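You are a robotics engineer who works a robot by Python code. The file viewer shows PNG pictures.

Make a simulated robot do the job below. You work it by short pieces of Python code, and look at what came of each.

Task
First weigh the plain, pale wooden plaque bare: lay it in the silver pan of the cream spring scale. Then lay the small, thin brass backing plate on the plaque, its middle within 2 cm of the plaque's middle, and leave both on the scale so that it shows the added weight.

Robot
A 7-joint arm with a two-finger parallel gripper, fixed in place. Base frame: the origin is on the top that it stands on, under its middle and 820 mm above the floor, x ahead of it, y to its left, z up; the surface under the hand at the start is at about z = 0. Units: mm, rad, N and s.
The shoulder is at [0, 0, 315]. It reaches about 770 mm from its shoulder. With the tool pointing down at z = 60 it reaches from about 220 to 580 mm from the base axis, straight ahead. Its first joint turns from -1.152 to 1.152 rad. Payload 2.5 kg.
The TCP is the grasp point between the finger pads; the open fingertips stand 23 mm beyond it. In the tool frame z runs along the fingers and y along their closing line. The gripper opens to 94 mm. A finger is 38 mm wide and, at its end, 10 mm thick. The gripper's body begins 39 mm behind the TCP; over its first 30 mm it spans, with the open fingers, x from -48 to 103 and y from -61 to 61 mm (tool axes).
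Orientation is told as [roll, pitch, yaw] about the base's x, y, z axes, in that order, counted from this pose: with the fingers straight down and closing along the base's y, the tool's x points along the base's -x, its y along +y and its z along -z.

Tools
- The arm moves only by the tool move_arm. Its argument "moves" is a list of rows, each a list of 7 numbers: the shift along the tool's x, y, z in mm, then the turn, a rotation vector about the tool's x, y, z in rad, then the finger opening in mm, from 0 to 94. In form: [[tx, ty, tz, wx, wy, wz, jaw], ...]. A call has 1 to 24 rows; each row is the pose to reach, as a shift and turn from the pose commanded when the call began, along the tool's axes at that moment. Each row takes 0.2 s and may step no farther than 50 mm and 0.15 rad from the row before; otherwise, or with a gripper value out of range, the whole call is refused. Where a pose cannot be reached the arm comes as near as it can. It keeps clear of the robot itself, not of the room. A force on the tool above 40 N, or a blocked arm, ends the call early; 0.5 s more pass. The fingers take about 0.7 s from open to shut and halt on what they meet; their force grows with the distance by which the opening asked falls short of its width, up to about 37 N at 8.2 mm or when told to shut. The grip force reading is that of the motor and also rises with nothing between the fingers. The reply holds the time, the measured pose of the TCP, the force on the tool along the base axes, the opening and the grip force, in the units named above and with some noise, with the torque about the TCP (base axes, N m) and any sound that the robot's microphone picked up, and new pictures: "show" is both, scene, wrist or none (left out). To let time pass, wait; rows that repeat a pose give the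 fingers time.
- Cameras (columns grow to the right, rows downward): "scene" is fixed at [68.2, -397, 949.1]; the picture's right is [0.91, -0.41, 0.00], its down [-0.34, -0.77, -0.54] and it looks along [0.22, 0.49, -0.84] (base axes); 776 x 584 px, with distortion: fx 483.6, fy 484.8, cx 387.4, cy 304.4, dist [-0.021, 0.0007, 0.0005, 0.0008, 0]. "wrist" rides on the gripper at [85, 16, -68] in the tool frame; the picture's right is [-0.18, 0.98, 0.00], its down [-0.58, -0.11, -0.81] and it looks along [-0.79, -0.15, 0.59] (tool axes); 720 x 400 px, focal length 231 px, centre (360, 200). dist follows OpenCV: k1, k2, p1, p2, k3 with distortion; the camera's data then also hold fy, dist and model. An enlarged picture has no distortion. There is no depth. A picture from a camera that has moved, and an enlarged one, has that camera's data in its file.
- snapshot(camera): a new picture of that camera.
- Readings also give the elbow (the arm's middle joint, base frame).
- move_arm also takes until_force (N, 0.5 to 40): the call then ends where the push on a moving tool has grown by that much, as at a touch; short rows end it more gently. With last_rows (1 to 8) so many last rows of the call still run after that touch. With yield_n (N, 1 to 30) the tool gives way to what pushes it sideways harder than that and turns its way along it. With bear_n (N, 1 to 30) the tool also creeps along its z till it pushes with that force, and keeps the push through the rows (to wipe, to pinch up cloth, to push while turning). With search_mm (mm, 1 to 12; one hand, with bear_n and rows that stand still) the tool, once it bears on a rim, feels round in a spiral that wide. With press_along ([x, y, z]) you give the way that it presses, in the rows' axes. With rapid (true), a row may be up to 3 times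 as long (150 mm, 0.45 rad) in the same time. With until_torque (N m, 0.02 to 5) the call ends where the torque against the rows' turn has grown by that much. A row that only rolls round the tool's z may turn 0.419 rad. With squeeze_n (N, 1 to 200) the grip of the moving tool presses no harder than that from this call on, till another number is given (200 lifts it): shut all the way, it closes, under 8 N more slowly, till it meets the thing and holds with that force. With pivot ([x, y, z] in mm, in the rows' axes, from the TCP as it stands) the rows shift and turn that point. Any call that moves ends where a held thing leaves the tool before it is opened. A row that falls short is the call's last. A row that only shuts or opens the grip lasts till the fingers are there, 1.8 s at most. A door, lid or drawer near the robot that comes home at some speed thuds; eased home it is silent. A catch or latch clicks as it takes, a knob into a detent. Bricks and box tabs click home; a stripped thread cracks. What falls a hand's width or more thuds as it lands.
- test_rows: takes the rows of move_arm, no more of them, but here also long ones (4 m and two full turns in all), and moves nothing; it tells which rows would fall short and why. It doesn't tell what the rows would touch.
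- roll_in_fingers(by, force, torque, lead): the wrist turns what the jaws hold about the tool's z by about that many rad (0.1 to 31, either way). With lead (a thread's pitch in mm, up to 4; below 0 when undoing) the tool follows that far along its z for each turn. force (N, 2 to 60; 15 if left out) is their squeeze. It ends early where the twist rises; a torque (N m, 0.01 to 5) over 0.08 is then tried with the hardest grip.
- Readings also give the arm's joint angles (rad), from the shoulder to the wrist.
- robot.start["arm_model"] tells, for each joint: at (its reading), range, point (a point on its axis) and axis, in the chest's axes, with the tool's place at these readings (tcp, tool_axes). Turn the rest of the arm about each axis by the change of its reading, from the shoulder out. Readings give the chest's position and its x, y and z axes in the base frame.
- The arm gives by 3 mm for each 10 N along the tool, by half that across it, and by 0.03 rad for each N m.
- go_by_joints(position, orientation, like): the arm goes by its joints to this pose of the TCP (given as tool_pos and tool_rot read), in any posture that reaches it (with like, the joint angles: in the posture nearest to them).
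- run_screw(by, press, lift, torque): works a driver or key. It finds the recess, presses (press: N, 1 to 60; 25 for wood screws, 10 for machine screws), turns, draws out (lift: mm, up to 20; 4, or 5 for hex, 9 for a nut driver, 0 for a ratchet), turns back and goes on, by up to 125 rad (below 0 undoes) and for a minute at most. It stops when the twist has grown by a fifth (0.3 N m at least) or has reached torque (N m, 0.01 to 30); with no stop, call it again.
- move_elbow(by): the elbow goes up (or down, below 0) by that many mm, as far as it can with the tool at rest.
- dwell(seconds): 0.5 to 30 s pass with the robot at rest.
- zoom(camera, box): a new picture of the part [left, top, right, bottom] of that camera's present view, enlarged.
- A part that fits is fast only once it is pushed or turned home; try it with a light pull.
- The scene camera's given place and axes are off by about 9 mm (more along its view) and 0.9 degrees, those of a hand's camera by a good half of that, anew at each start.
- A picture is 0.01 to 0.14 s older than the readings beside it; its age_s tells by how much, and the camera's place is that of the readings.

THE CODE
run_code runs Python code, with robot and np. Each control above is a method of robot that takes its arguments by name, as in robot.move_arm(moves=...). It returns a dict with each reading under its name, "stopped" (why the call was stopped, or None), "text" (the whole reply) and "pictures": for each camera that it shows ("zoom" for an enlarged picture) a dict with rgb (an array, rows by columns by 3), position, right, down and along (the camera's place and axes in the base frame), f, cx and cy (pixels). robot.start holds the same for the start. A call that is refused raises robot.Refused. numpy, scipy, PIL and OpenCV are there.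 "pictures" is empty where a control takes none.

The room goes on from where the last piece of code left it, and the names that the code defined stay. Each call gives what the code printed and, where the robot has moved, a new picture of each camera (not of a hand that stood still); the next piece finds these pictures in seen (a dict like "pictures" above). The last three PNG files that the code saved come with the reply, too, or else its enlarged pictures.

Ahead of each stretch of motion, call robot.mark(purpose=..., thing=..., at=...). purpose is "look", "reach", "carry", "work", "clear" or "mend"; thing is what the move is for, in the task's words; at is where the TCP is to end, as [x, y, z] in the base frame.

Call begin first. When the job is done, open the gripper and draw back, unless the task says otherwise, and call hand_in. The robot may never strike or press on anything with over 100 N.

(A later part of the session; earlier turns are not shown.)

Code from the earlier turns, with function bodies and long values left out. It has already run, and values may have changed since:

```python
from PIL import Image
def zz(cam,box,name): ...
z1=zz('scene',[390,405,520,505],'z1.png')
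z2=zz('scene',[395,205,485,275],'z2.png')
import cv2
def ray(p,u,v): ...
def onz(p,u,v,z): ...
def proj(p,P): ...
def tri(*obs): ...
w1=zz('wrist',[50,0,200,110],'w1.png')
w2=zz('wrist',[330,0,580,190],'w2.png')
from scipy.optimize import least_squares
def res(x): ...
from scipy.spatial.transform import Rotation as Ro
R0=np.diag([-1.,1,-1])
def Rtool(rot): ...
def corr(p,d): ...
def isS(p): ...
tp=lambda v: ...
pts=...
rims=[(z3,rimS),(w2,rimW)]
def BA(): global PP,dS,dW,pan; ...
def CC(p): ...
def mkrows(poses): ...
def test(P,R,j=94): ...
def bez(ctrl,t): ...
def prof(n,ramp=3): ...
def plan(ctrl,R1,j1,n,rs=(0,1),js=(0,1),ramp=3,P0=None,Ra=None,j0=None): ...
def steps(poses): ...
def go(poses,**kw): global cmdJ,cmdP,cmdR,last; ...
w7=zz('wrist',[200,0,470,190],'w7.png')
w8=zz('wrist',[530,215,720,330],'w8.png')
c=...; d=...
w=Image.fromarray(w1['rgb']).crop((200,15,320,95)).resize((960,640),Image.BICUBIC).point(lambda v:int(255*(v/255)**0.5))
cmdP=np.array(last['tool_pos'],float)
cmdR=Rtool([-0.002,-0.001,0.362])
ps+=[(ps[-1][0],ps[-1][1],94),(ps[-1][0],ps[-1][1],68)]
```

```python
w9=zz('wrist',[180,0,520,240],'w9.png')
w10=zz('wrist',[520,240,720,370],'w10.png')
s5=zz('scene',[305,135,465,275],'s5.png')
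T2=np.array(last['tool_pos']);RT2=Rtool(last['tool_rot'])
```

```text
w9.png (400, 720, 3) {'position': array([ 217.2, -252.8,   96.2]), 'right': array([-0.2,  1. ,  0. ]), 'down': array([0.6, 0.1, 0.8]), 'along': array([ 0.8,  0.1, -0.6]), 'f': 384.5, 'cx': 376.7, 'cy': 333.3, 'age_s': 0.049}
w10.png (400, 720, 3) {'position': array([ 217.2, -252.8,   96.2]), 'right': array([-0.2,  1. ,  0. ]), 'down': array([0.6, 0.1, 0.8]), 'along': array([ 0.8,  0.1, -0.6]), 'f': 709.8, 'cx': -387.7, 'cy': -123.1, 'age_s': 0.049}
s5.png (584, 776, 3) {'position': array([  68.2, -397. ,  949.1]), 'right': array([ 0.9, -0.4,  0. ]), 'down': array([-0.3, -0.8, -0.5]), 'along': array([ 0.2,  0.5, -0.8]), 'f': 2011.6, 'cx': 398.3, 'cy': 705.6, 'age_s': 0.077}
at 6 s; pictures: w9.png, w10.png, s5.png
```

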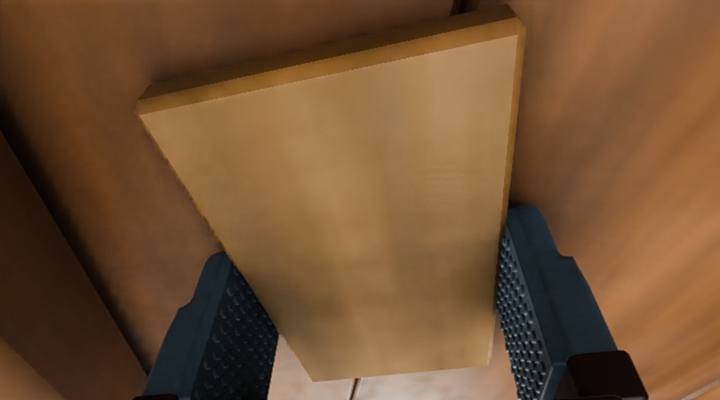

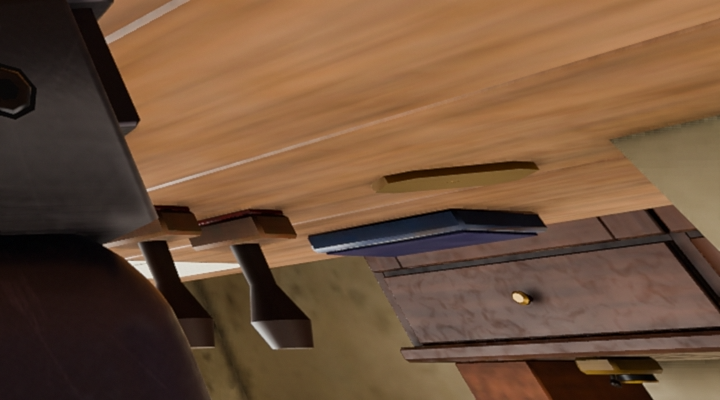

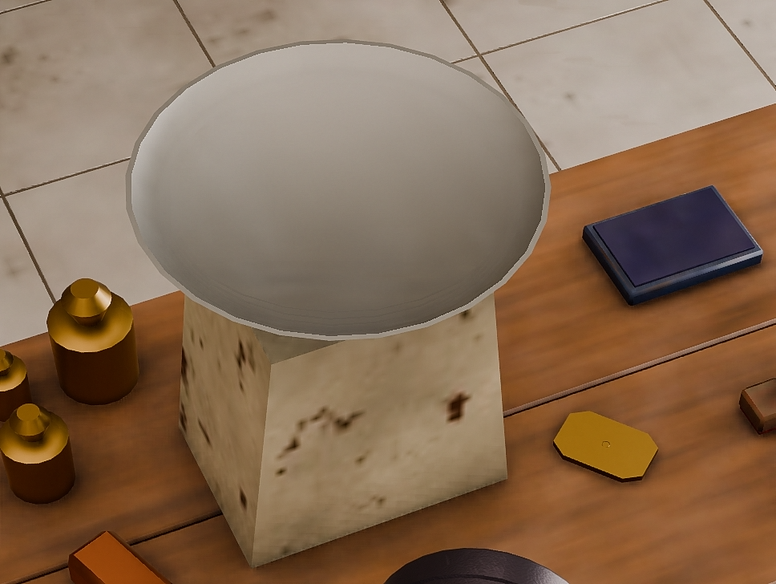

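```python
for z in (9,10,11,12):
    c=np.array([onz(CC(w9),u,v,z) for u,v in [(487,366),(315,381),(139,114),(517,35)]]);print(z,RT2.T@(c.mean(0)-T2),[round(np.linalg.norm(c[i]-c[(i+1)%4]),1) for i in range(4)])
def enh(p,box,name,lo,hi):
    g=p['rgb'].astype(float).mean(2);g=cv2.GaussianBlur(g,(0,0),1.2)
    d=g-cv2.GaussianBlur(g,(0,0),8)
    Image.fromarray(np.clip(128+d*60,0,255).astype(np.uint8)).crop(box).resize(((box[2]-box[0])*2,(box[3]-box[1])*2)).save(name)
enh(s5,(110,30,570,350),'e1.png',0,0);enh(w2,(150,0,570,370),'e2.png',0,0)
for z in (150,160,170,180,190):print(onz(CC(s5),272,364,z))
```

```text
9 [-0.7  0.8 17.7] [np.float64(76.1), np.float64(117.4), np.float64(76.9), np.float64(118.4)]
10 [ 0.3  1.  16.7] [np.float64(75.2), np.float64(116.0), np.float64(76.0), np.float64(117.0)]
11 [ 1.4  1.2 15.7] [np.float64(74.4), np.float64(114.6), np.float64(75.1), np.float64(115.6)]
12 [ 2.4  1.4 14.7] [np.float64(73.5), np.float64(113.3), np.float64(74.2), np.float64(114.2)]
[324.3 287.1 150. ]
[321.2 278.6 160. ]
[318.1 270.1 170. ]
[314.9 261.6 180. ]
[311.8 253.1 190. ]
at 6 s; pictures: e1.png, e2.png
```

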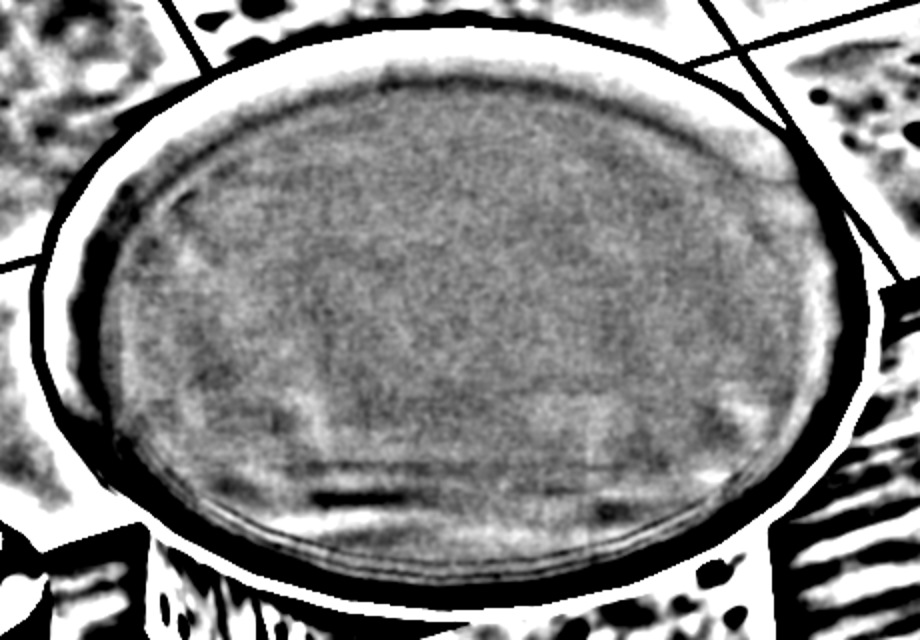

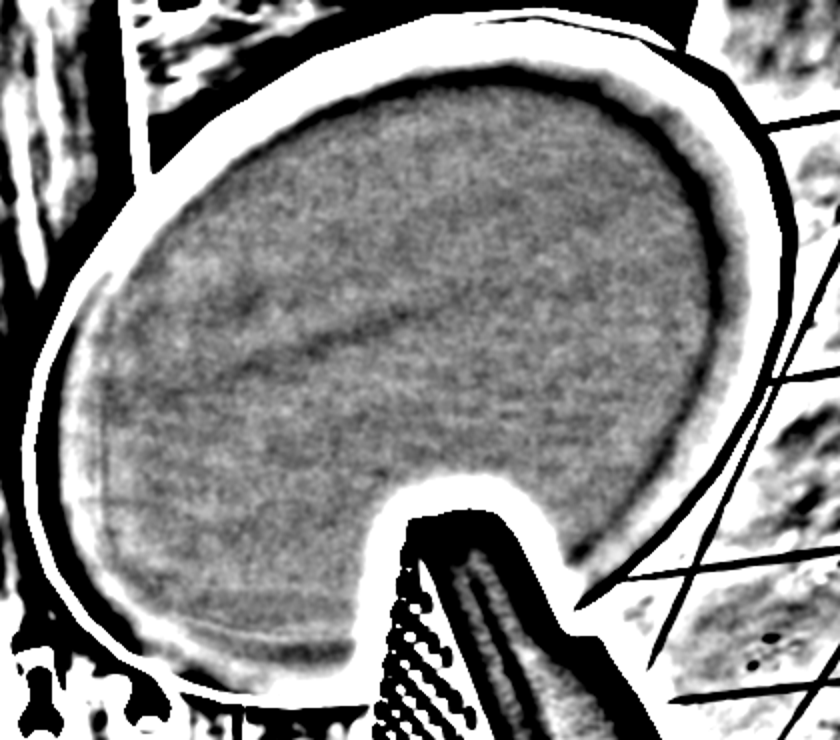

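```python
AM=robot.start['arm_model'];CH=np.array([0,0,315.])
at=np.array(AM['at']);rng=np.array(AM['range']);JP=np.array(AM['point']);JA=np.array(AM['axis']);JA/=np.linalg.norm(JA,axis=1)[:,None]
def fk(q):
    R=np.eye(3);t=np.zeros(3);Ts=[]
    for i in range(7):
        Ri=Ro.from_rotvec(JA[i]*(q[i]-at[i])).as_matrix()
        t=t+R@(JP[i]-Ri@JP[i]);R=R@Ri;Ts.append((R,t+CH))
    return R@np.array(AM['tcp'])+t+CH,R@R0,Ts
P,R,Ts=fk(last['joint angles']);print(P,last['tool_pos'],Ts[3][0]@JP[3]+Ts[3][1],last['elbow'])
def jp(Ts,i):return Ts[i][0]@JP[i]+Ts[i][1]
def swivel(Ts):
    W=jp(Ts,5)-CH;E=jp(Ts,3)-CH;w=W/np.linalg.norm(W);up=np.array([0,0,1.])-w*w[2];up/=np.linalg.norm(up);rt=np.cross(w,up)
    return np.arctan2(E@rt,E@up)
print('swivel',swivel(Ts))
def ik(P,R,sw,q0):
    def f(q):
        p,r,Ts=fk(q);return np.r_[p-P,300*Ro.from_matrix(r.T@R).as_rotvec(),50*(swivel(Ts)-sw)]
    s=least_squares(f,np.clip(q0,rng[:,0]+1e-3,rng[:,1]-1e-3),bounds=(rng[:,0],rng[:,1]));return s.x,np.abs(s.fun).max()
ang=np.linspace(0,2*np.pi,180)
panpts=np.vstack([np.c_[pan[0]+r*np.cos(ang),pan[1]+r*np.sin(ang),0*ang+z] for r,z in((111.4,223),(111.4,218),(104,208),(95,197))])
def segd(A,B,X):
    d=B-A;t=np.clip((X-A)@d/(d@d),0,1);return np.linalg.norm(X-A-np.outer(t,d),axis=1).min()
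def clear(q):
    P,R,Ts=fk(q);W=jp(Ts,5);F=jp(Ts,4);u=(F-W)/np.linalg.norm(F-W);a6=Ts[5][0]@JA[5]
    return np.array([segd(W+u*75,F+u*60,panpts)-35,segd(W,W+u*75,panpts)-25,segd(W-a6*12,W+a6*12,panpts)-27,segd(W,W+R[:,2]*70,panpts)-32])
def Rlean(yaw,th): return Ro.from_euler('z',yaw).as_matrix()@Ro.from_euler('y',-th).as_matrix()@R0
oc=np.array([onz(CC(z2),u,v,4) for u,v in [(293,241),(333,237),(450,281),(469,312),(438,368),(397,372),(279,326),(260,297)]]);print(oc,oc.mean(0))
d=oc[1]-oc[2]+oc[6]-oc[5];yawp=np.arctan2(d[1],d[0])-np.pi/2;print('yaw',yawp, np.linalg.norm((oc[0]+oc[7]-oc[3]-oc[4])/2),np.linalg.norm((oc[1]+oc[2]-oc[5]-oc[6])/2))
Cp=np.array([535,269,2.])
for th in (8,12,16,20,25,30,35):
    R=Rlean(yawp,np.radians(th));P=Cp-R@[15,0,21.5]
    for sw in (0,25,50,75):
        q,e=ik(P,R,np.radians(sw),np.array([-.45,1.3,0,.8,0,.6,0]));print(th,sw,round(e,1),clear(q),q.round(2).tolist())
```

```text
[ 302.5 -239.    26.6] [301.9, -239.5, 26.7] [ 228.3 -125.2  466.6] [229.7, -124.7, 468.2]
swivel -0.19520943841192706
[[525.8 299.7   4. ]
 [538.  296.2   4. ]
 [563.3 265.8   4. ]
 [562.8 252.4   4. ]
 [543.6 236.7   4. ]
 [531.3 240.3   4. ]
 [506.3 270.9   4. ]
 [506.1 283.5   4. ]] [534.6 268.2   4. ]
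yaw 0.6897860443644417 60.06365707764152 40.780260671258766
8 0 0.0 [-18.9  -7.7  18.2  21.4] [-0.46, 1.58, 0.0, 0.39, 0.04, 1.04, -0.24]
8 25 0.0 [-12.6  -1.8  17.7  21.4] [-0.38, 1.6, 0.43, 0.39, -0.44, 1.06, -0.15]
8 50 0.0 [-7.3  2.8 17.3 21.4] [-0.31, 1.65, 0.85, 0.39, -0.9, 1.11, -0.08]
8 75 0.0 [-4.3  5.8 17.2 21.4] [-0.27, 1.72, 1.28, 0.39, -1.35, 1.18, -0.04]
12 0 0.0 [-15.   -5.2  14.   17.4] [-0.46, 1.46, 0.0, 0.64, 0.06, 0.84, -0.27]
12 25 0.0 [-6.3  3.2 13.3 17.4] [-0.32, 1.49, 0.43, 0.64, -0.47, 0.87, -0.09]
12 50 0.0 [ 0.8  9.6 13.  17.4] [-0.21, 1.57, 0.85, 0.64, -0.96, 0.96, 0.04]
12 75 0.0 [ 5.4 13.7 13.  17.4] [-0.15, 1.69, 1.26, 0.64, -1.41, 1.08, 0.1]
16 0 0.0 [-12.3  -3.5  11.7  15.1] [-0.45, 1.39, 0.0, 0.79, 0.1, 0.69, -0.31]
16 25 0.0 [-2.   6.  11.2 15.1] [-0.29, 1.43, 0.43, 0.79, -0.49, 0.72, -0.06]
16 50 0.0 [ 6.6 12.5 11.2 15.1] [-0.15, 1.53, 0.85, 0.79, -1.02, 0.84, 0.12]
16 75 0.0 [12.5 16.8 11.3 15.1] [-0.07, 1.67, 1.25, 0.79, -1.47, 0.99, 0.18]
20 0 0.0 [-9.9 -2.1 10.8 14.6] [-0.44, 1.34, 0.0, 0.91, 0.16, 0.55, -0.36]
20 25 0.0 [ 2.   7.9 10.1 14.6] [-0.25, 1.38, 0.43, 0.91, -0.53, 0.59, -0.02]
20 50 0.0 [12.1 14.7 10.4 14.6] [-0.1, 1.5, 0.85, 0.91, -1.09, 0.73, 0.2]
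20 75 0.0 [19.1 19.1 10.5 14.6] [-0.0, 1.66, 1.24, 0.91, -1.53, 0.91, 0.26]
25 0 0.0 [-7.   0.5 11.4 16. ] [-0.44, 1.3, 0.0, 1.03, 0.27, 0.4, -0.48]
25 25 0.0 [ 7.  11.  11.5 16. ] [-0.22, 1.35, 0.43, 1.03, -0.59, 0.44, 0.04]
25 50 0.0 [19.  18.4 12.6 16. ] [-0.05, 1.47, 0.84, 1.03, -1.2, 0.6, 0.31]
25 75 0.0 [27.5 22.6 12.9 16. ] [0.06, 1.66, 1.23, 1.03, -1.62, 0.82, 0.36]
30 0 0.0 [-3.8  4.1 14.9 19.4] [-0.43, 1.27, 0.0, 1.13, 0.51, 0.27, -0.72]
30 25 0.0 [12.2 15.6 16.3 19.4] [-0.19, 1.32, 0.44, 1.13, -0.7, 0.29, 0.14]
30 50 0.0 [26.  23.8 18.3 19.4] [-0.01, 1.46, 0.84, 1.13, -1.36, 0.49, 0.46]
30 75 0.0 [36.2 26.4 18.4 19.4] [0.11, 1.66, 1.21, 1.13, -1.74, 0.72, 0.47]
35 0 0.0 [ 0.3  8.8 22.6 25.4] [-0.42, 1.25, 0.0, 1.21, 1.05, 0.17, -1.26]
35 25 0.0 [18.1 21.9 23.9 25.4] [-0.17, 1.3, 0.43, 1.21, -0.96, 0.16, 0.4]
35 50 0.0 [33.4 31.  26.5 25.4] [0.03, 1.45, 0.83, 1.21, -1.58, 0.4, 0.67]
35 75 0.0 [45.3 32.4 25.7 25.4] [0.16, 1.66, 1.2, 1.21, -1.87, 0.64, 0.59]
at 6 s; pictures: none, as the robot has not moved
```

```python
ps=plan([[301,-236.7,230],[390,-120,330],[381,300,345],[381,329,310],[381,329,255]],Rtool([0,0,0]),68,19,rs=(.12,.9))
print(steps(ps));print(np.array([p[0] for p in ps]))
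robot.mark(purpose='carry',thing='pale wooden plaque',at=[381,329,228])
r=go(ps)
w11=zz('wrist',[90,0,630,300],'w11.png')
s6=zz('scene',[295,95,465,275],'s6.png')
T3=np.array(last['tool_pos']);RT3=Rtool(last['tool_rot'])
```

```text
(np.float64(45.83398623394173), 0.02848383500557422)
[[ 301.1 -236.5   38.1]
 [ 302.3 -234.7   64.2]
 [ 306.1 -227.9  102.7]
 [ 313.1 -212.1  145. ]
 [ 321.9 -187.6  182.6]
 [ 331.2 -155.8  214.3]
 [ 340.1 -119.   240. ]
 [ 348.1  -78.9  260.7]
 [ 355.2  -36.8  277.2]
 [ 361.3    6.8  290.1]
 [ 366.5   51.2  300.1]
 [ 370.9   96.2  307.4]
 [ 374.5  141.7  312. ]
 [ 377.3  187.4  313.8]
 [ 379.4  233.2  312.2]
 [ 380.6  278.4  305.2]
 [ 381.   314.2  289.7]
 [ 381.   327.9  268. ]
 [ 381.   329.   255. ]]
time_s: 7.8
tool_pos: [351.7, -58.0, 272.0]
tool_rot: [-0.003, 0.002, 0.213]
force: [0.7, 0.6, 0.7]
ft_torque: [-0.03, 0.0, -0.05]
finger_gap: 67.8
grip_force: 0.0
joint angles: [-0.297, 0.276, -0.524, 1.965, 0.164, 0.942, -0.518]
elbow: [104.1, 19.6, 598.5]
joints allow a turn about the tool's z of: [4.363, -2.618]
chest position: [0.2, -0.2, 314.9]
chest axes: [[1.0, 0.0, 0.0], [0.0, 1.0, 0.0], [0.0, 0.0, 1.0]]
stopped in row 9: the held thing left the tool; the commanded pose is now the measured one
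w11.png (400, 720, 3) {'position': array([265.7, -58.9, 341.1]), 'right': array([-0.,  1., -0.]), 'down': array([0.6, 0. , 0.8]), 'along': array([ 0.8,  0. , -0.6]), 'f': 307.6, 'cx': 360.0, 'cy': 266.7, 'age_s': 0.043}
s6.png (584, 776, 3) {'position': array([  68.2, -397. ,  949.1]), 'right': array([ 0.9, -0.4,  0. ]), 'down': array([-0.3, -0.8, -0.5]), 'along': array([ 0.2,  0.5, -0.8]), 'f': 1561.4, 'cx': 412.2, 'cy': 678.3, 'age_s': 0.071}
at 8 s; pictures: scene, wrist, w11.png, s6.png
```

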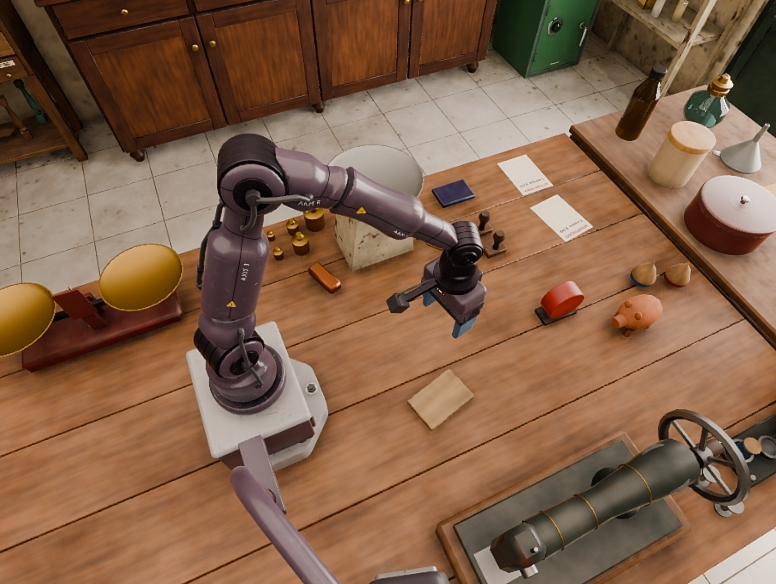

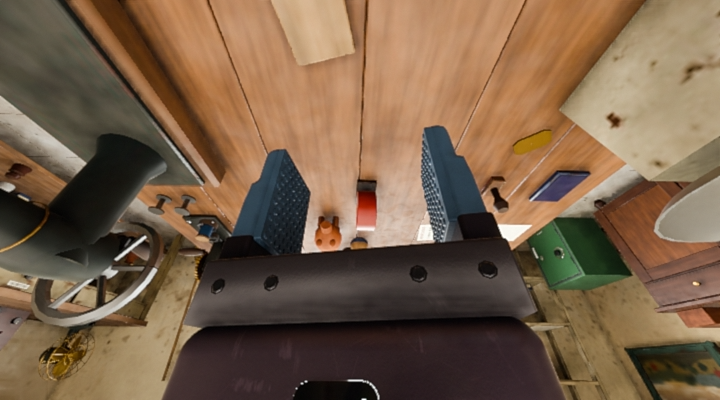

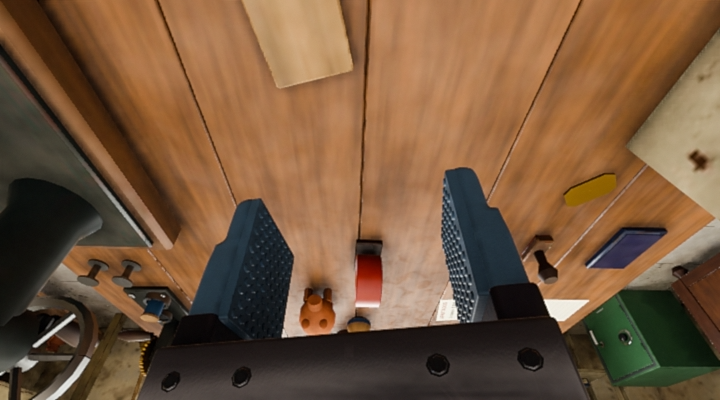

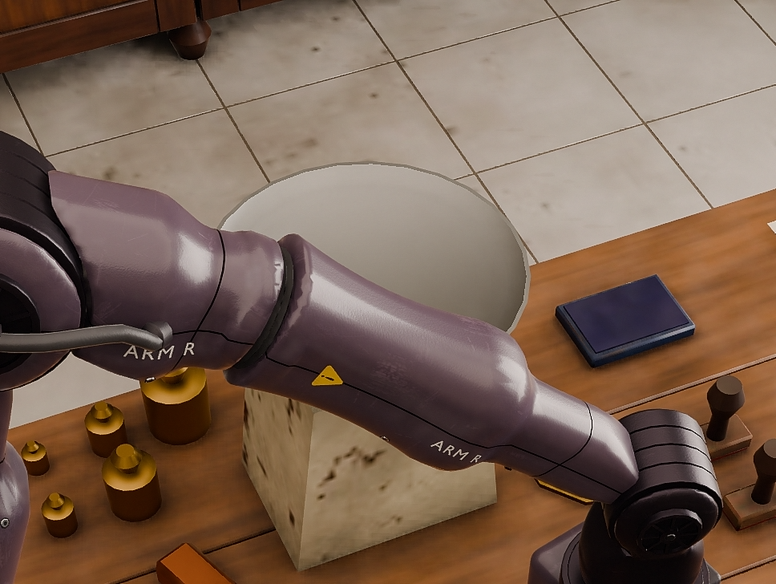

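```python
cmdJ=68
s7=zz('scene',[385,355,500,440],'s7.png')
w12=zz('wrist',[250,0,390,80],'w12.png')
w13=zz('wrist',[470,95,610,175],'w13.png')
```

```text
s7.png (584, 776, 3) {'position': array([  68.2, -397. ,  949.1]), 'right': array([ 0.9, -0.4,  0. ]), 'down': array([-0.3, -0.8, -0.5]), 'along': array([ 0.2,  0.5, -0.8]), 'f': 3258.4, 'cx': 16.2, 'cy': -334.6, 'age_s': 0.071}
w12.png (400, 720, 3) {'position': array([265.7, -58.9, 341.1]), 'right': array([-0.,  1., -0.]), 'down': array([0.6, 0. , 0.8]), 'along': array([ 0.8,  0. , -0.6]), 'f': 1153.4, 'cx': 560.0, 'cy': 1000.0, 'age_s': 0.043}
w13.png (400, 720, 3) {'position': array([265.7, -58.9, 341.1]), 'right': array([-0.,  1., -0.]), 'down': array([0.6, 0. , 0.8]), 'along': array([ 0.8,  0. , -0.6]), 'f': 1153.4, 'cx': -540.0, 'cy': 525.0, 'age_s': 0.043}
at 8 s; pictures: s7.png, w12.png, w13.png
```

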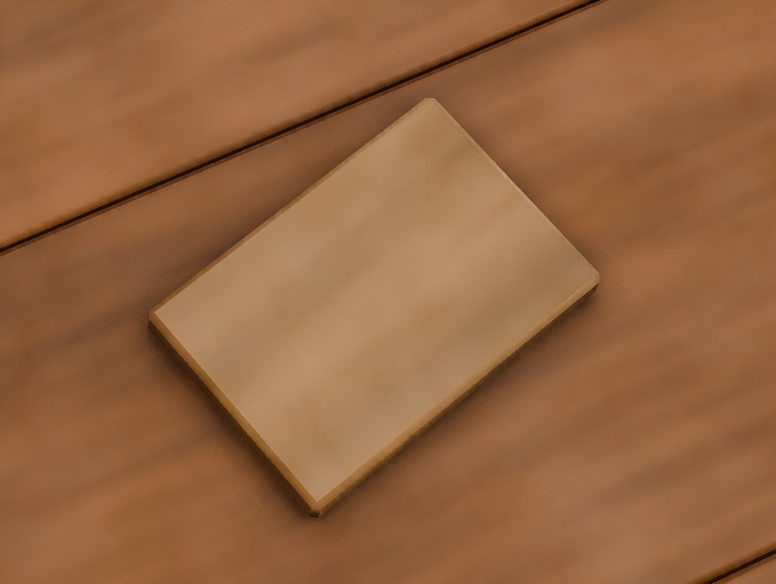

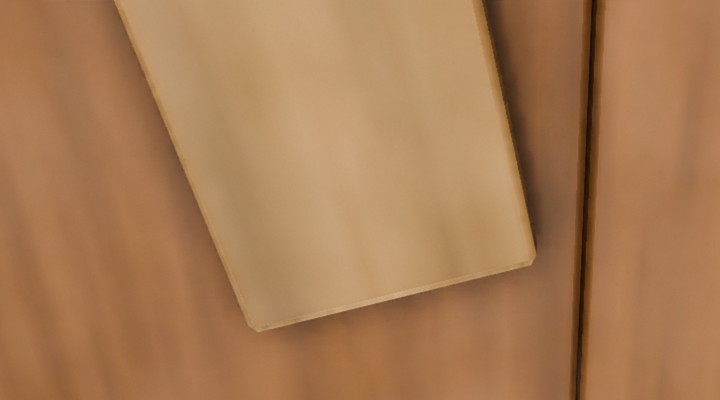

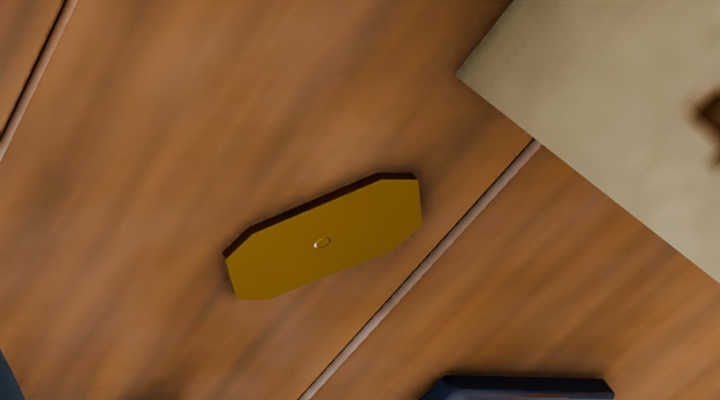

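```python
s8=zz('scene',[375,205,515,345],'s8.png')
w14=zz('wrist',[380,115,500,185],'w14.png')
Image.fromarray(w9['rgb']).crop((420,0,560,80)).resize((980,560),Image.BICUBIC).point(lambda v:int(255*(v/255)**0.5)).save('t.png')
```

```text
s8.png (584, 776, 3) {'position': array([  68.2, -397. ,  949.1]), 'right': array([ 0.9, -0.4,  0. ]), 'down': array([-0.3, -0.8, -0.5]), 'along': array([ 0.2,  0.5, -0.8]), 'f': 2016.5, 'cx': 147.2, 'cy': 414.4, 'age_s': 0.071}
w14.png (400, 720, 3) {'position': array([265.7, -58.9, 341.1]), 'right': array([-0.,  1., -0.]), 'down': array([0.6, 0. , 0.8]), 'along': array([ 0.8,  0. , -0.6]), 'f': 1318.2, 'cx': -97.1, 'cy': 485.7, 'age_s': 0.043}
at 8 s; pictures: s8.png, w14.png, t.png
```

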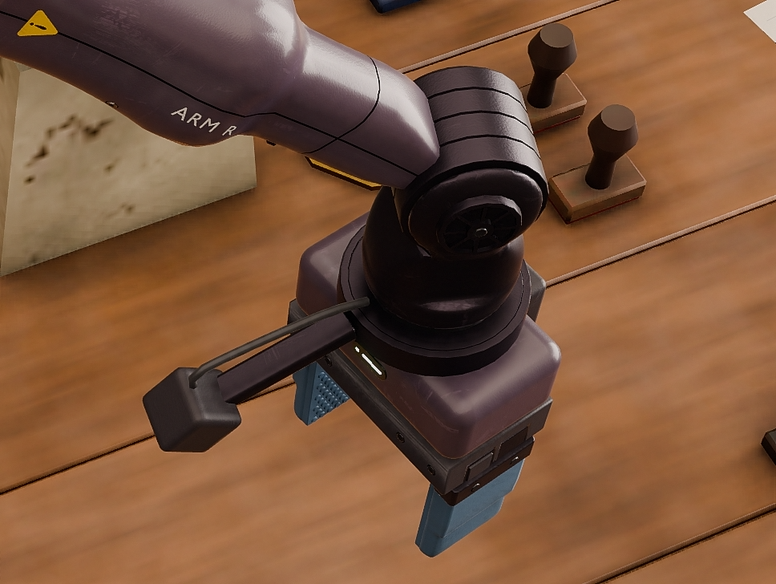

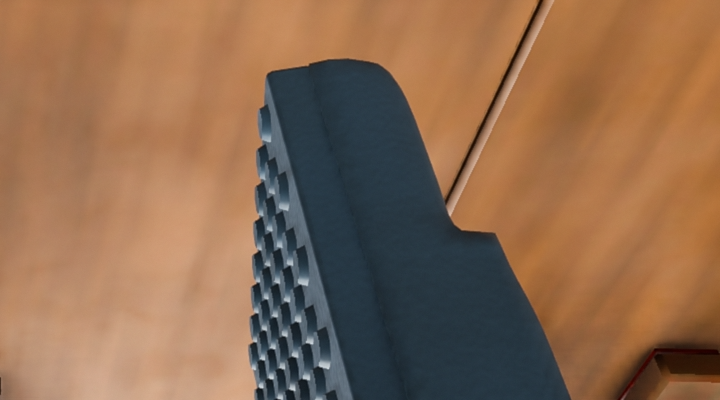

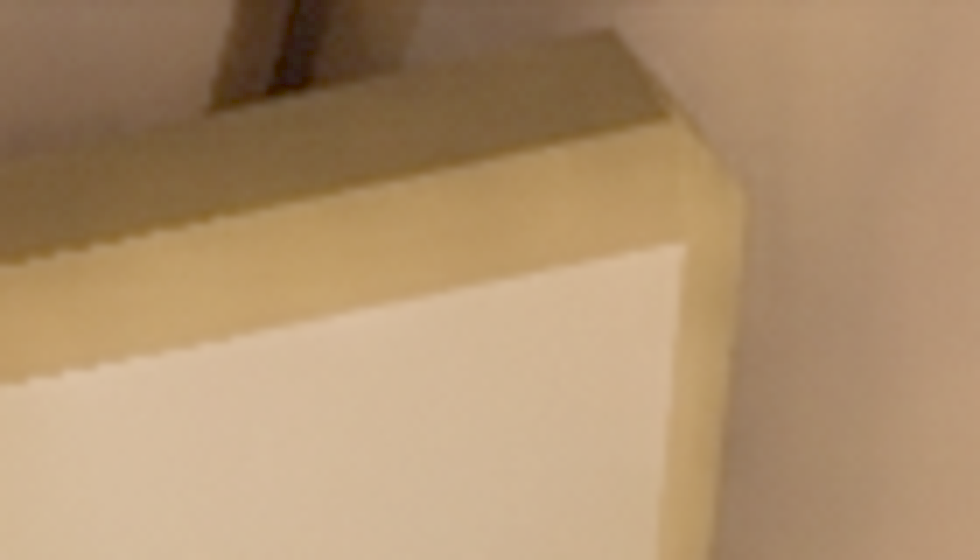

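```python
pts['q1']=(None,[(s7,429,100),(w12,529,260)])
pts['q2']=(None,[(s7,594,276),(w12,256,325)])
pts['bc']=(None,[(z2,365,303),(w8,307,182),(w13,322,242)])
pts['sc']=(0,[(z2,167,374),(w8,452,125),(w10,611,140),(w13,456,75)])
for i,(a,b) in enumerate(zip([(293,241),(469,312),(438,368),(397,372),(279,326),(260,297)],[(422,226),(237,299),(226,259),(252,233),(383,179),(418,180)])):
    pts['b%d'%i]=(None,[(z2,*a),(w13,*b)])
s=BA()
c=np.array([onz(CC(s7),u,v,9) for u,v in [(429,100),(594,276),(317,503),(156,314)]]);print(c,c.mean(0),[round(np.linalg.norm(c[i]-c[(i+1)%4]),1) for i in range(4)])
d=c[0]+c[1]-c[2]-c[3];print(np.arctan2(d[1],d[0]))
print(onz(CC(w12),529,260,9),onz(CC(w12),256,325,9))
for dz in (3,4,5):print(proj(CC(w13),PP['b4']-[0,0,dz])-proj(CC(w13),PP['b4']),proj(CC(z2),PP['b3']-[0,0,dz])-proj(CC(z2),PP['b3']))
```

```text
cost 41.9 n 93 max 2.6
scene [  6.5  -2.9 -20.4] [-0.12, 0.91, -0.42] wrist [-0.7 -3.4 -1.1] [-0.11, 0.47, -0.04]
pan [381.4 329.5 223.  111.3] [1.  0.9 1.  0.4]
a1 [824.8 274.6   0.3] [2.2 1.7 0.7]
a2 [924.1 289.4   0.3] [2.5 1.8 0.7]
a3 [943.8 150.1   0.3] [2.4 1.7 0.7]
a4 [844.1 136.    0.3] [2.1 1.6 0.7]
n1 [834.1 322.6   0.3] [2.3 1.8 0.7]
n2 [934.1 323.1   0.3] [2.5 1.9 0.7]
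st1 [653.  251.2  74.4] [2.3 2.  2.8]
st2 [652.8 181.3  74.3] [2.2 1.8 2.7]
p1 [ 343.9 -179.7    6.8] [1.2 0.8 1.5]
p2 [ 371.  -251.3    7.1] [1.3 0.7 1.6]
p3 [ 261.2 -293.1    8.6] [1.1 0.8 1.9]
p4 [ 234.2 -221.7    8.3] [0.9 0.7 2. ]
bc [535.4 269.7   1.4] [1.6 1.9 1.7]
sc [466.5 270.2  -0.1] [1.3 1.4 0.6]
q1 [389.4 -63.6  10.4] [1.7 1.1 3.7]
q2 [ 408.7 -137.     8.4] [1.5 0.9 2.8]
b0 [527.  302.4   0. ] [3.5 5.  5.8]
b1 [563.8 254.4   0.8] [3.8 4.5 5.7]
b2 [544.9 239.2   0. ] [3.9 4.5 6. ]
b3 [533.2 243.2  -1.1] [3.9 4.7 6.2]
b4 [507.1 273.3   0.6] [3.6 5.1 6.3]
b5 [506.8 285.7   0.8] [3.5 5.2 6.1]
[[ 389.6  -63.2    9. ]
 [ 408.6 -137.2    9. ]
 [ 296.3 -166.5    9. ]
 [ 277.8  -93.     9. ]] [ 343.1 -114.9    9. ] [np.float64(76.4), np.float64(116.0), np.float64(75.7), np.float64(115.7)]
0.2582224826403445
[390.1 -63.6   9. ] [ 408.4 -136.8    9. ]
[-4.  -5.3] [-1.1  6.1]
[-5.3 -7.1] [-1.4  8.2]
[-6.7 -8.9] [-1.8 10.2]
at 8 s; pictures: none, as the robot has not moved
```

```python
G=np.array([343.2,-114.9,0]);Rg=Rtool([0,0,.258])
robot.mark(purpose='mend',thing='pale wooden plaque',at=[343.2,-114.9,23.5])
ps=plan([G+[0,0,200],G+[0,0,120],G+[0,0,38]],Rg,94,9,rs=(0,.7),js=(0,.6))
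print(steps(ps))
r=go(ps)
err=np.array(r['tool_pos'])-cmdP;print(err)
cmdP=np.array(r['tool_pos'],float)
ps=[(G+[0,0,z],Rg,94) for z in (34,30,27,25.5,24.5,23.5,22.5,21.5,20.5,19.5,18.5)]
r=go(ps,until_force=3)
w15=zz('wrist',[180,0,520,240],'w15.png')
```

```text
(np.float64(38.31848522469383), 0.010031377447302476)
time_s: 10.1
tool_pos: [343.4, -114.0, 37.0]
tool_rot: [-0.003, 0.001, 0.259]
force: [-0.3, -0.6, 0.7]
ft_torque: [0.03, 0.01, 0.0]
finger_gap: 92.7
grip_force: 0.0
joint angles: [0.145, 0.888, -0.201, 1.967, 0.489, 0.333, -0.995]
elbow: [241.6, -41.3, 483.1]
joints allow a turn about the tool's z of: [4.538, -3.491]
chest position: [0.2, -0.2, 314.9]
chest axes: [[1.0, 0.0, 0.0], [0.0, 1.0, 0.0], [0.0, 0.0, 1.0]]
[ 0.2  0.9 -1. ]
time_s: 12.4
tool_pos: [342.5, -115.1, 23.0]
tool_rot: [-0.002, -0.001, 0.259]
force: [-0.5, -0.1, 0.2]
ft_torque: [0.01, 0.02, 0.0]
finger_gap: 92.7
grip_force: 0.7
joint angles: [0.169, 0.929, -0.178, 1.951, 0.492, 0.304, -1.007]
elbow: [251.5, -49.0, 472.4]
joints allow a turn about the tool's z of: [4.538, -3.316]
chest position: [0.2, -0.2, 314.9]
chest axes: [[1.0, 0.0, 0.0], [0.0, 1.0, 0.0], [0.0, 0.0, 1.0]]
stopped in row 9: the force on the tool changed by as much as was asked; the commanded pose now lies on the row's line, as far along as the tool got
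w15.png (400, 720, 3) {'position': array([ 257.6, -121.6,   92.2]), 'right': array([-0.1,  1. , -0. ]), 'down': array([0.6, 0. , 0.8]), 'along': array([ 0.8,  0.1, -0.6]), 'f': 384.5, 'cx': 376.7, 'cy': 333.3, 'age_s': 0.041}
at 12 s; pictures: scene, wrist, w15.png
```

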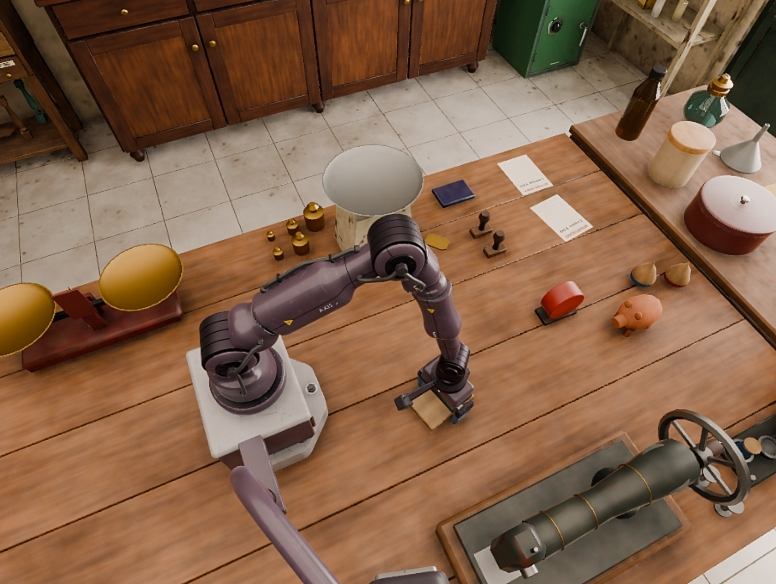

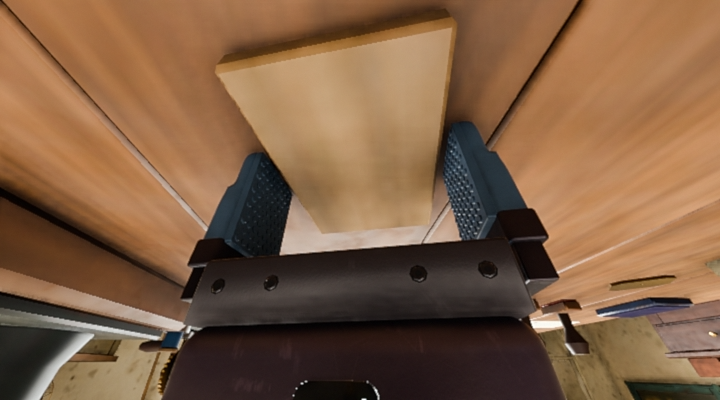

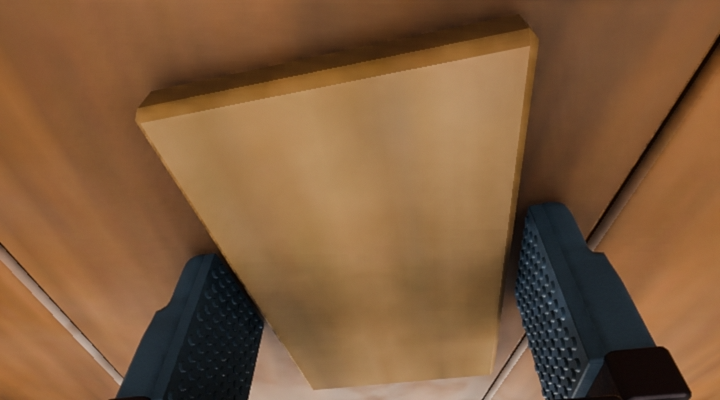

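```python
robot.mark(purpose='mend',thing='pale wooden plaque',at=[342.5,-115.1,43])
r=go([(cmdP,cmdR,0)],squeeze_n=14)
g0=zz('wrist',[180,0,520,240],'g0.png')
P=cmdP.copy()
r=go([(P+[0,0,dz],cmdR,0) for dz in (4,11,17,20)])
g1=zz('wrist',[180,0,520,240],'g1.png')
def track(a,b,pp,win=21):
    A=cv2.cvtColor(a['rgb'],cv2.COLOR_RGB2GRAY);B=cv2.cvtColor(b['rgb'],cv2.COLOR_RGB2GRAY)
    p0=np.array(pp,np.float32).reshape(-1,1,2)
    p1,st,_=cv2.calcOpticalFlowPyrLK(A,B,p0,None,winSize=(win,win),maxLevel=1);return (p1-p0).reshape(-1,2)
def edgey(p,u,v0,v1):
    g=p['rgb'][v0:v1,u-2:u+3,2].astype(float).mean(1);d=np.diff(g);i=np.argmax(d);w=d[max(i-2,0):i+3].clip(0);return v0+max(i-2,0)+(w*np.arange(len(w))).sum()/w.sum()
for g in (g0,g1):print([round(edgey(g,u,v-10,v+12),2) for u,v in ((180,116),(330,86),(490,54))])
```

```text
time_s: 14.1
tool_pos: [342.5, -115.1, 23.0]
tool_rot: [-0.002, -0.001, 0.259]
force: [-0.1, 0.2, 1.0]
mean force: [-0.12, 0.15, 0.07]
ft_torque: [0.04, 0.0, -0.01]
finger_gap: 79.5
grip_force: 10.8
joint angles: [0.169, 0.929, -0.178, 1.951, 0.492, 0.304, -1.007]
elbow: [251.5, -49.0, 472.4]
joints allow a turn about the tool's z of: [4.538, -3.316]
chest position: [0.2, -0.2, 314.9]
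chest axes: [[1.0, 0.0, 0.0], [0.0, 1.0, 0.0], [0.0, 0.0, 1.0]]
g0.png (400, 720, 3) {'position': array([ 257.7, -121.6,   92.2]), 'right': array([-0.1,  1. , -0. ]), 'down': array([0.6, 0. , 0.8]), 'along': array([ 0.8,  0.1, -0.6]), 'f': 384.5, 'cx': 376.7, 'cy': 333.3, 'age_s': 0.038}
time_s: 15.4
tool_pos: [342.9, -115.5, 42.4]
tool_rot: [-0.002, -0.001, 0.259]
force: [0.1, 0.1, -0.3]
ft_torque: [-0.04, 0.02, 0.02]
finger_gap: 79.5
grip_force: 10.7
joint angles: [0.148, 0.869, -0.202, 1.976, 0.476, 0.342, -0.991]
elbow: [243.9, -41.8, 489.9]
joints allow a turn about the tool's z of: [4.538, -3.316]
chest position: [0.2, -0.2, 314.9]
chest axes: [[1.0, 0.0, 0.0], [0.0, 1.0, 0.0], [0.0, 0.0, 1.0]]
g1.png (400, 720, 3) {'position': array([ 256.5, -121.4,  111.6]), 'right': array([-0.1,  1. ,  0. ]), 'down': array([0.6, 0. , 0.8]), 'along': array([ 0.8,  0.1, -0.6]), 'f': 384.5, 'cx': 376.7, 'cy': 333.3, 'age_s': 0.037}
[np.float64(115.89), np.float64(84.64), np.float64(51.4)]
[np.float64(115.86), np.float64(84.73), np.float64(51.41)]
at 15 s; pictures: scene, wrist, g0.png, g1.png
```

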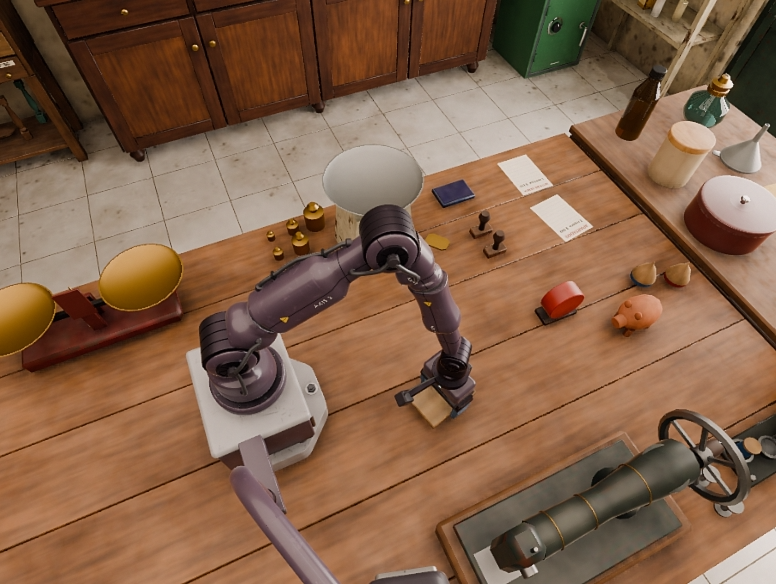

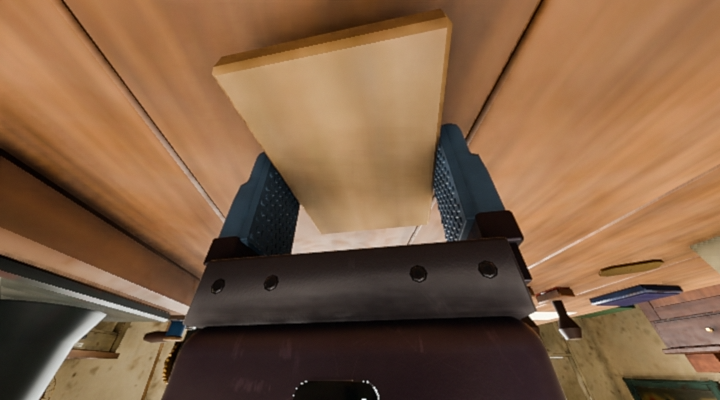

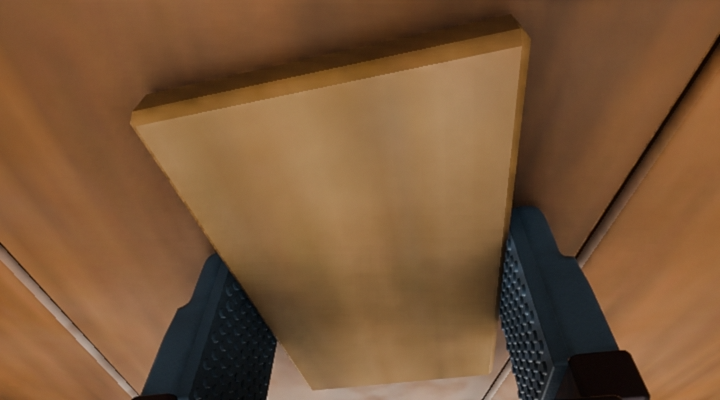

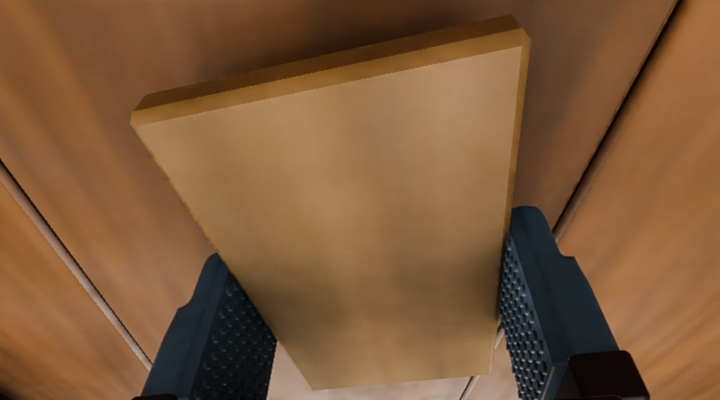

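```python
ps=plan([[345,-100,170],[375,20,310],[381,280,325],[381,329,300],[381,329,250]],Rtool([0,0,0]),0,21,rs=(.05,.9),ramp=4)
print(steps(ps));print(np.array([p[0] for p in ps])[8:])
robot.mark(purpose='carry',thing='pale wooden plaque',at=[381,329,224])
r=go(ps)
g2=zz('wrist',[180,0,520,240],'g2.png')
print([round(edgey(g2,u,v-10,v+12),2) for u,v in ((180,116),(330,86),(490,54))])
s6=zz('scene',[295,95,465,275],'s6.png')
T3=np.array(last['tool_pos']);RT3=Rtool(last['tool_rot'])
```

```text
(np.float64(33.58431876666907), 0.01746779606690041)
[[362.4  21.9 232.1]
 [365.3  51.2 248.3]
 [368.   81.6 262.2]
 [370.6 113.  273.9]
 [372.9 145.1 283.4]
 [375.  177.9 290.6]
 [376.9 211.1 295.3]
 [378.5 244.6 296.9]
 [379.8 278.  294.2]
 [380.6 306.4 285.6]
 [380.9 323.4 271.3]
 [381.  328.5 257.4]
 [381.  329.  250. ]]
time_s: 20.1
tool_pos: [382.1, 329.1, 250.5]
tool_rot: [0.003, 0.003, -0.002]
force: [0.3, -0.4, 0.1]
ft_torque: [-0.02, 0.0, -0.03]
finger_gap: 79.5
grip_force: 11.1
joint angles: [-0.927, 0.752, -0.361, 1.276, 0.271, 1.159, 0.548]
elbow: [143.0, 172.8, 518.1]
joints allow a turn about the tool's z of: [2.618, -4.189]
chest position: [0.2, -0.2, 314.9]
chest axes: [[1.0, 0.0, 0.0], [0.0, 1.0, 0.0], [0.0, 0.0, 1.0]]
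g2.png (400, 720, 3) {'position': array([297.2, 345.1, 318.8]), 'right': array([0.2, 1. , 0. ]), 'down': array([ 0.6, -0.1,  0.8]), 'along': array([ 0.8, -0.1, -0.6]), 'f': 384.5, 'cx': 376.7, 'cy': 333.3, 'age_s': 0.031}
[np.float64(115.99), np.float64(85.06), np.float64(51.64)]
s6.png (584, 776, 3) {'position': array([  68.2, -397. ,  949.1]), 'right': array([ 0.9, -0.4,  0. ]), 'down': array([-0.3, -0.8, -0.5]), 'along': array([ 0.2,  0.5, -0.8]), 'f': 1561.4, 'cx': 412.2, 'cy': 678.3, 'age_s': 0.059}
at 20 s; pictures: scene, wrist, g2.png, s6.png
```

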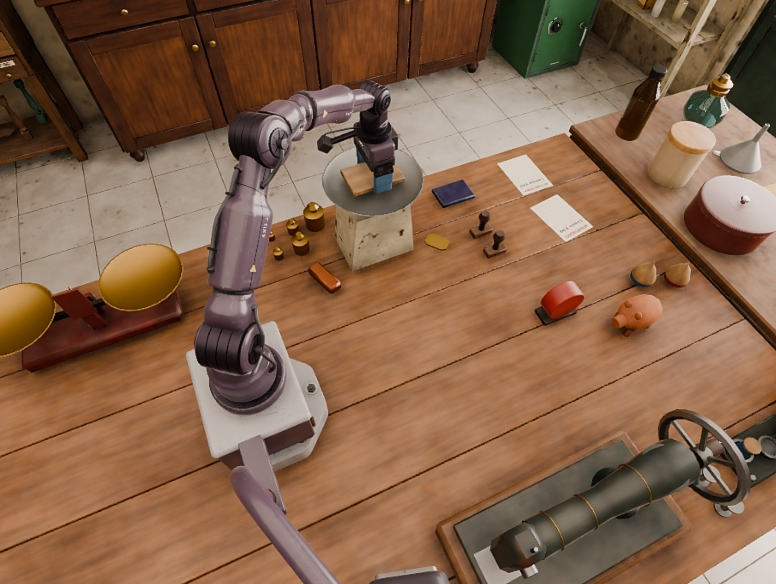

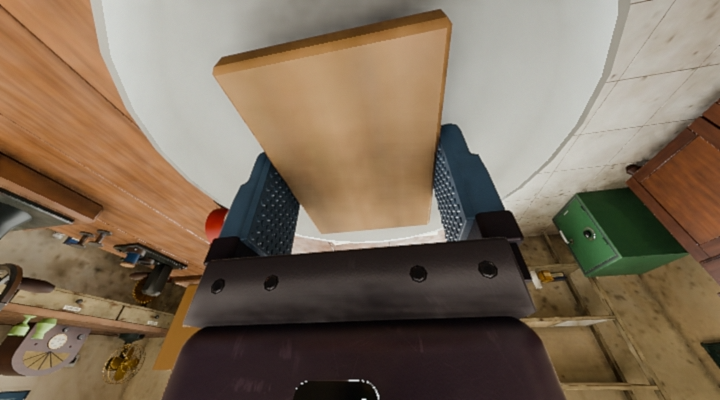

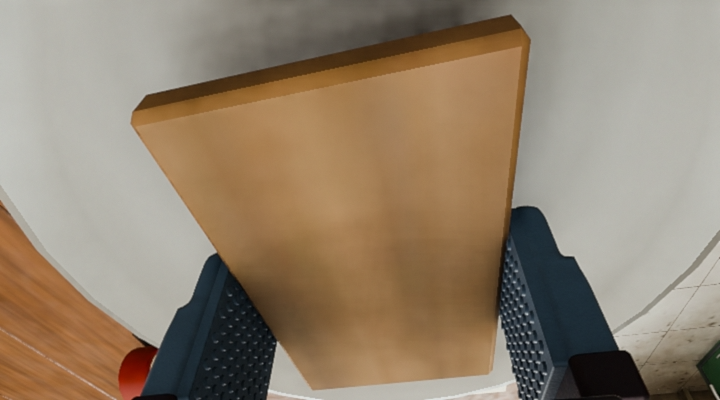

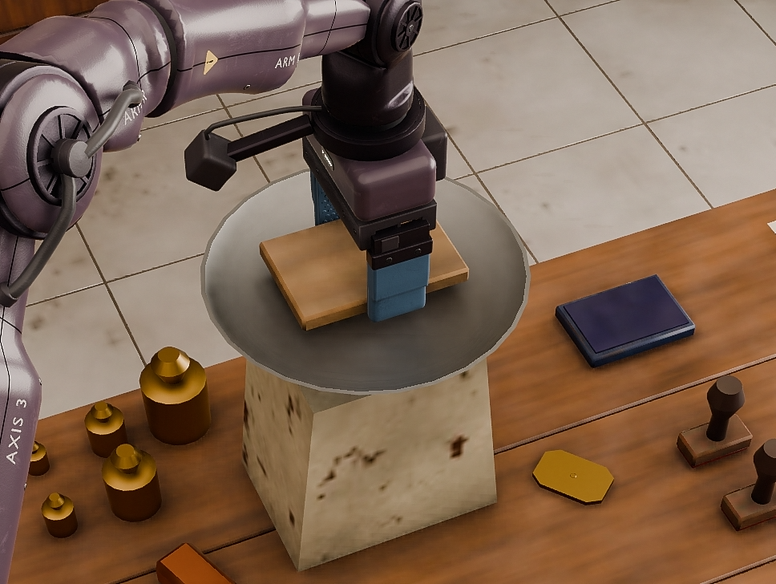

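```python
wA=seen['wrist']
rims.append((wA,[(91,5),(100,50),(126,107),(167,163),(212,198),(333,243),(380,243),(430,232),(520,187),(572,136),(608,77),(630,5)]))
s9=zz('scene',[325,140,425,220],'s9.png')
robot.mark(purpose='carry',thing='pale wooden plaque',at=[381,329,224])
ps=[(np.array([381,329,z]),cmdR,0) for z in list(np.arange(246,233,-4))+list(np.arange(231.5,195,-2.5))]
r=go(ps,until_force=2)
g3=zz('wrist',[180,0,520,240],'g3.png')
print([round(edgey(g3,u,v-10,v+12),2) for u,v in ((180,116),(330,86),(490,54))])
s10=zz('scene',[325,140,425,220],'s10.png')
```

```text
s9.png (584, 776, 3) {'position': array([  68.2, -397. ,  949.1]), 'right': array([ 0.9, -0.4,  0. ]), 'down': array([-0.3, -0.8, -0.5]), 'along': array([ 0.2,  0.5, -0.8]), 'f': 3514.3, 'cx': 478.9, 'cy': 1195.9, 'age_s': 0.059}
time_s: 21.8
tool_pos: [381.5, 327.9, 236.5]
tool_rot: [0.001, 0.001, -0.002]
force: [0.0, -0.1, 1.0]
ft_torque: [-0.05, 0.0, 0.02]
finger_gap: 79.5
grip_force: 10.7
joint angles: [-0.923, 0.771, -0.354, 1.29, 0.274, 1.126, 0.546]
elbow: [145.5, 174.1, 511.2]
joints allow a turn about the tool's z of: [2.618, -4.189]
chest position: [0.2, -0.2, 314.9]
chest axes: [[1.0, 0.0, 0.0], [0.0, 1.0, 0.0], [0.0, 0.0, 1.0]]
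stopped in row 6: the force on the tool changed by as much as was asked; the commanded pose now lies on the row's line, as far along as the tool got
g3.png (400, 720, 3) {'position': array([296.9, 344.4, 306.1]), 'right': array([0.2, 1. , 0. ]), 'down': array([ 0.6, -0.1,  0.8]), 'along': array([ 0.8, -0.1, -0.6]), 'f': 384.5, 'cx': 376.7, 'cy': 333.3, 'age_s': 0.052}
[np.float64(116.07), np.float64(85.01), np.float64(51.61)]
s10.png (584, 776, 3) {'position': array([  68.2, -397. ,  949.1]), 'right': array([ 0.9, -0.4,  0. ]), 'down': array([-0.3, -0.8, -0.5]), 'along': array([ 0.2,  0.5, -0.8]), 'f': 3514.3, 'cx': 478.9, 'cy': 1195.9, 'age_s': 0.08}
at 22 s; pictures: scene, wrist, s9.png, g3.png, s10.png
```

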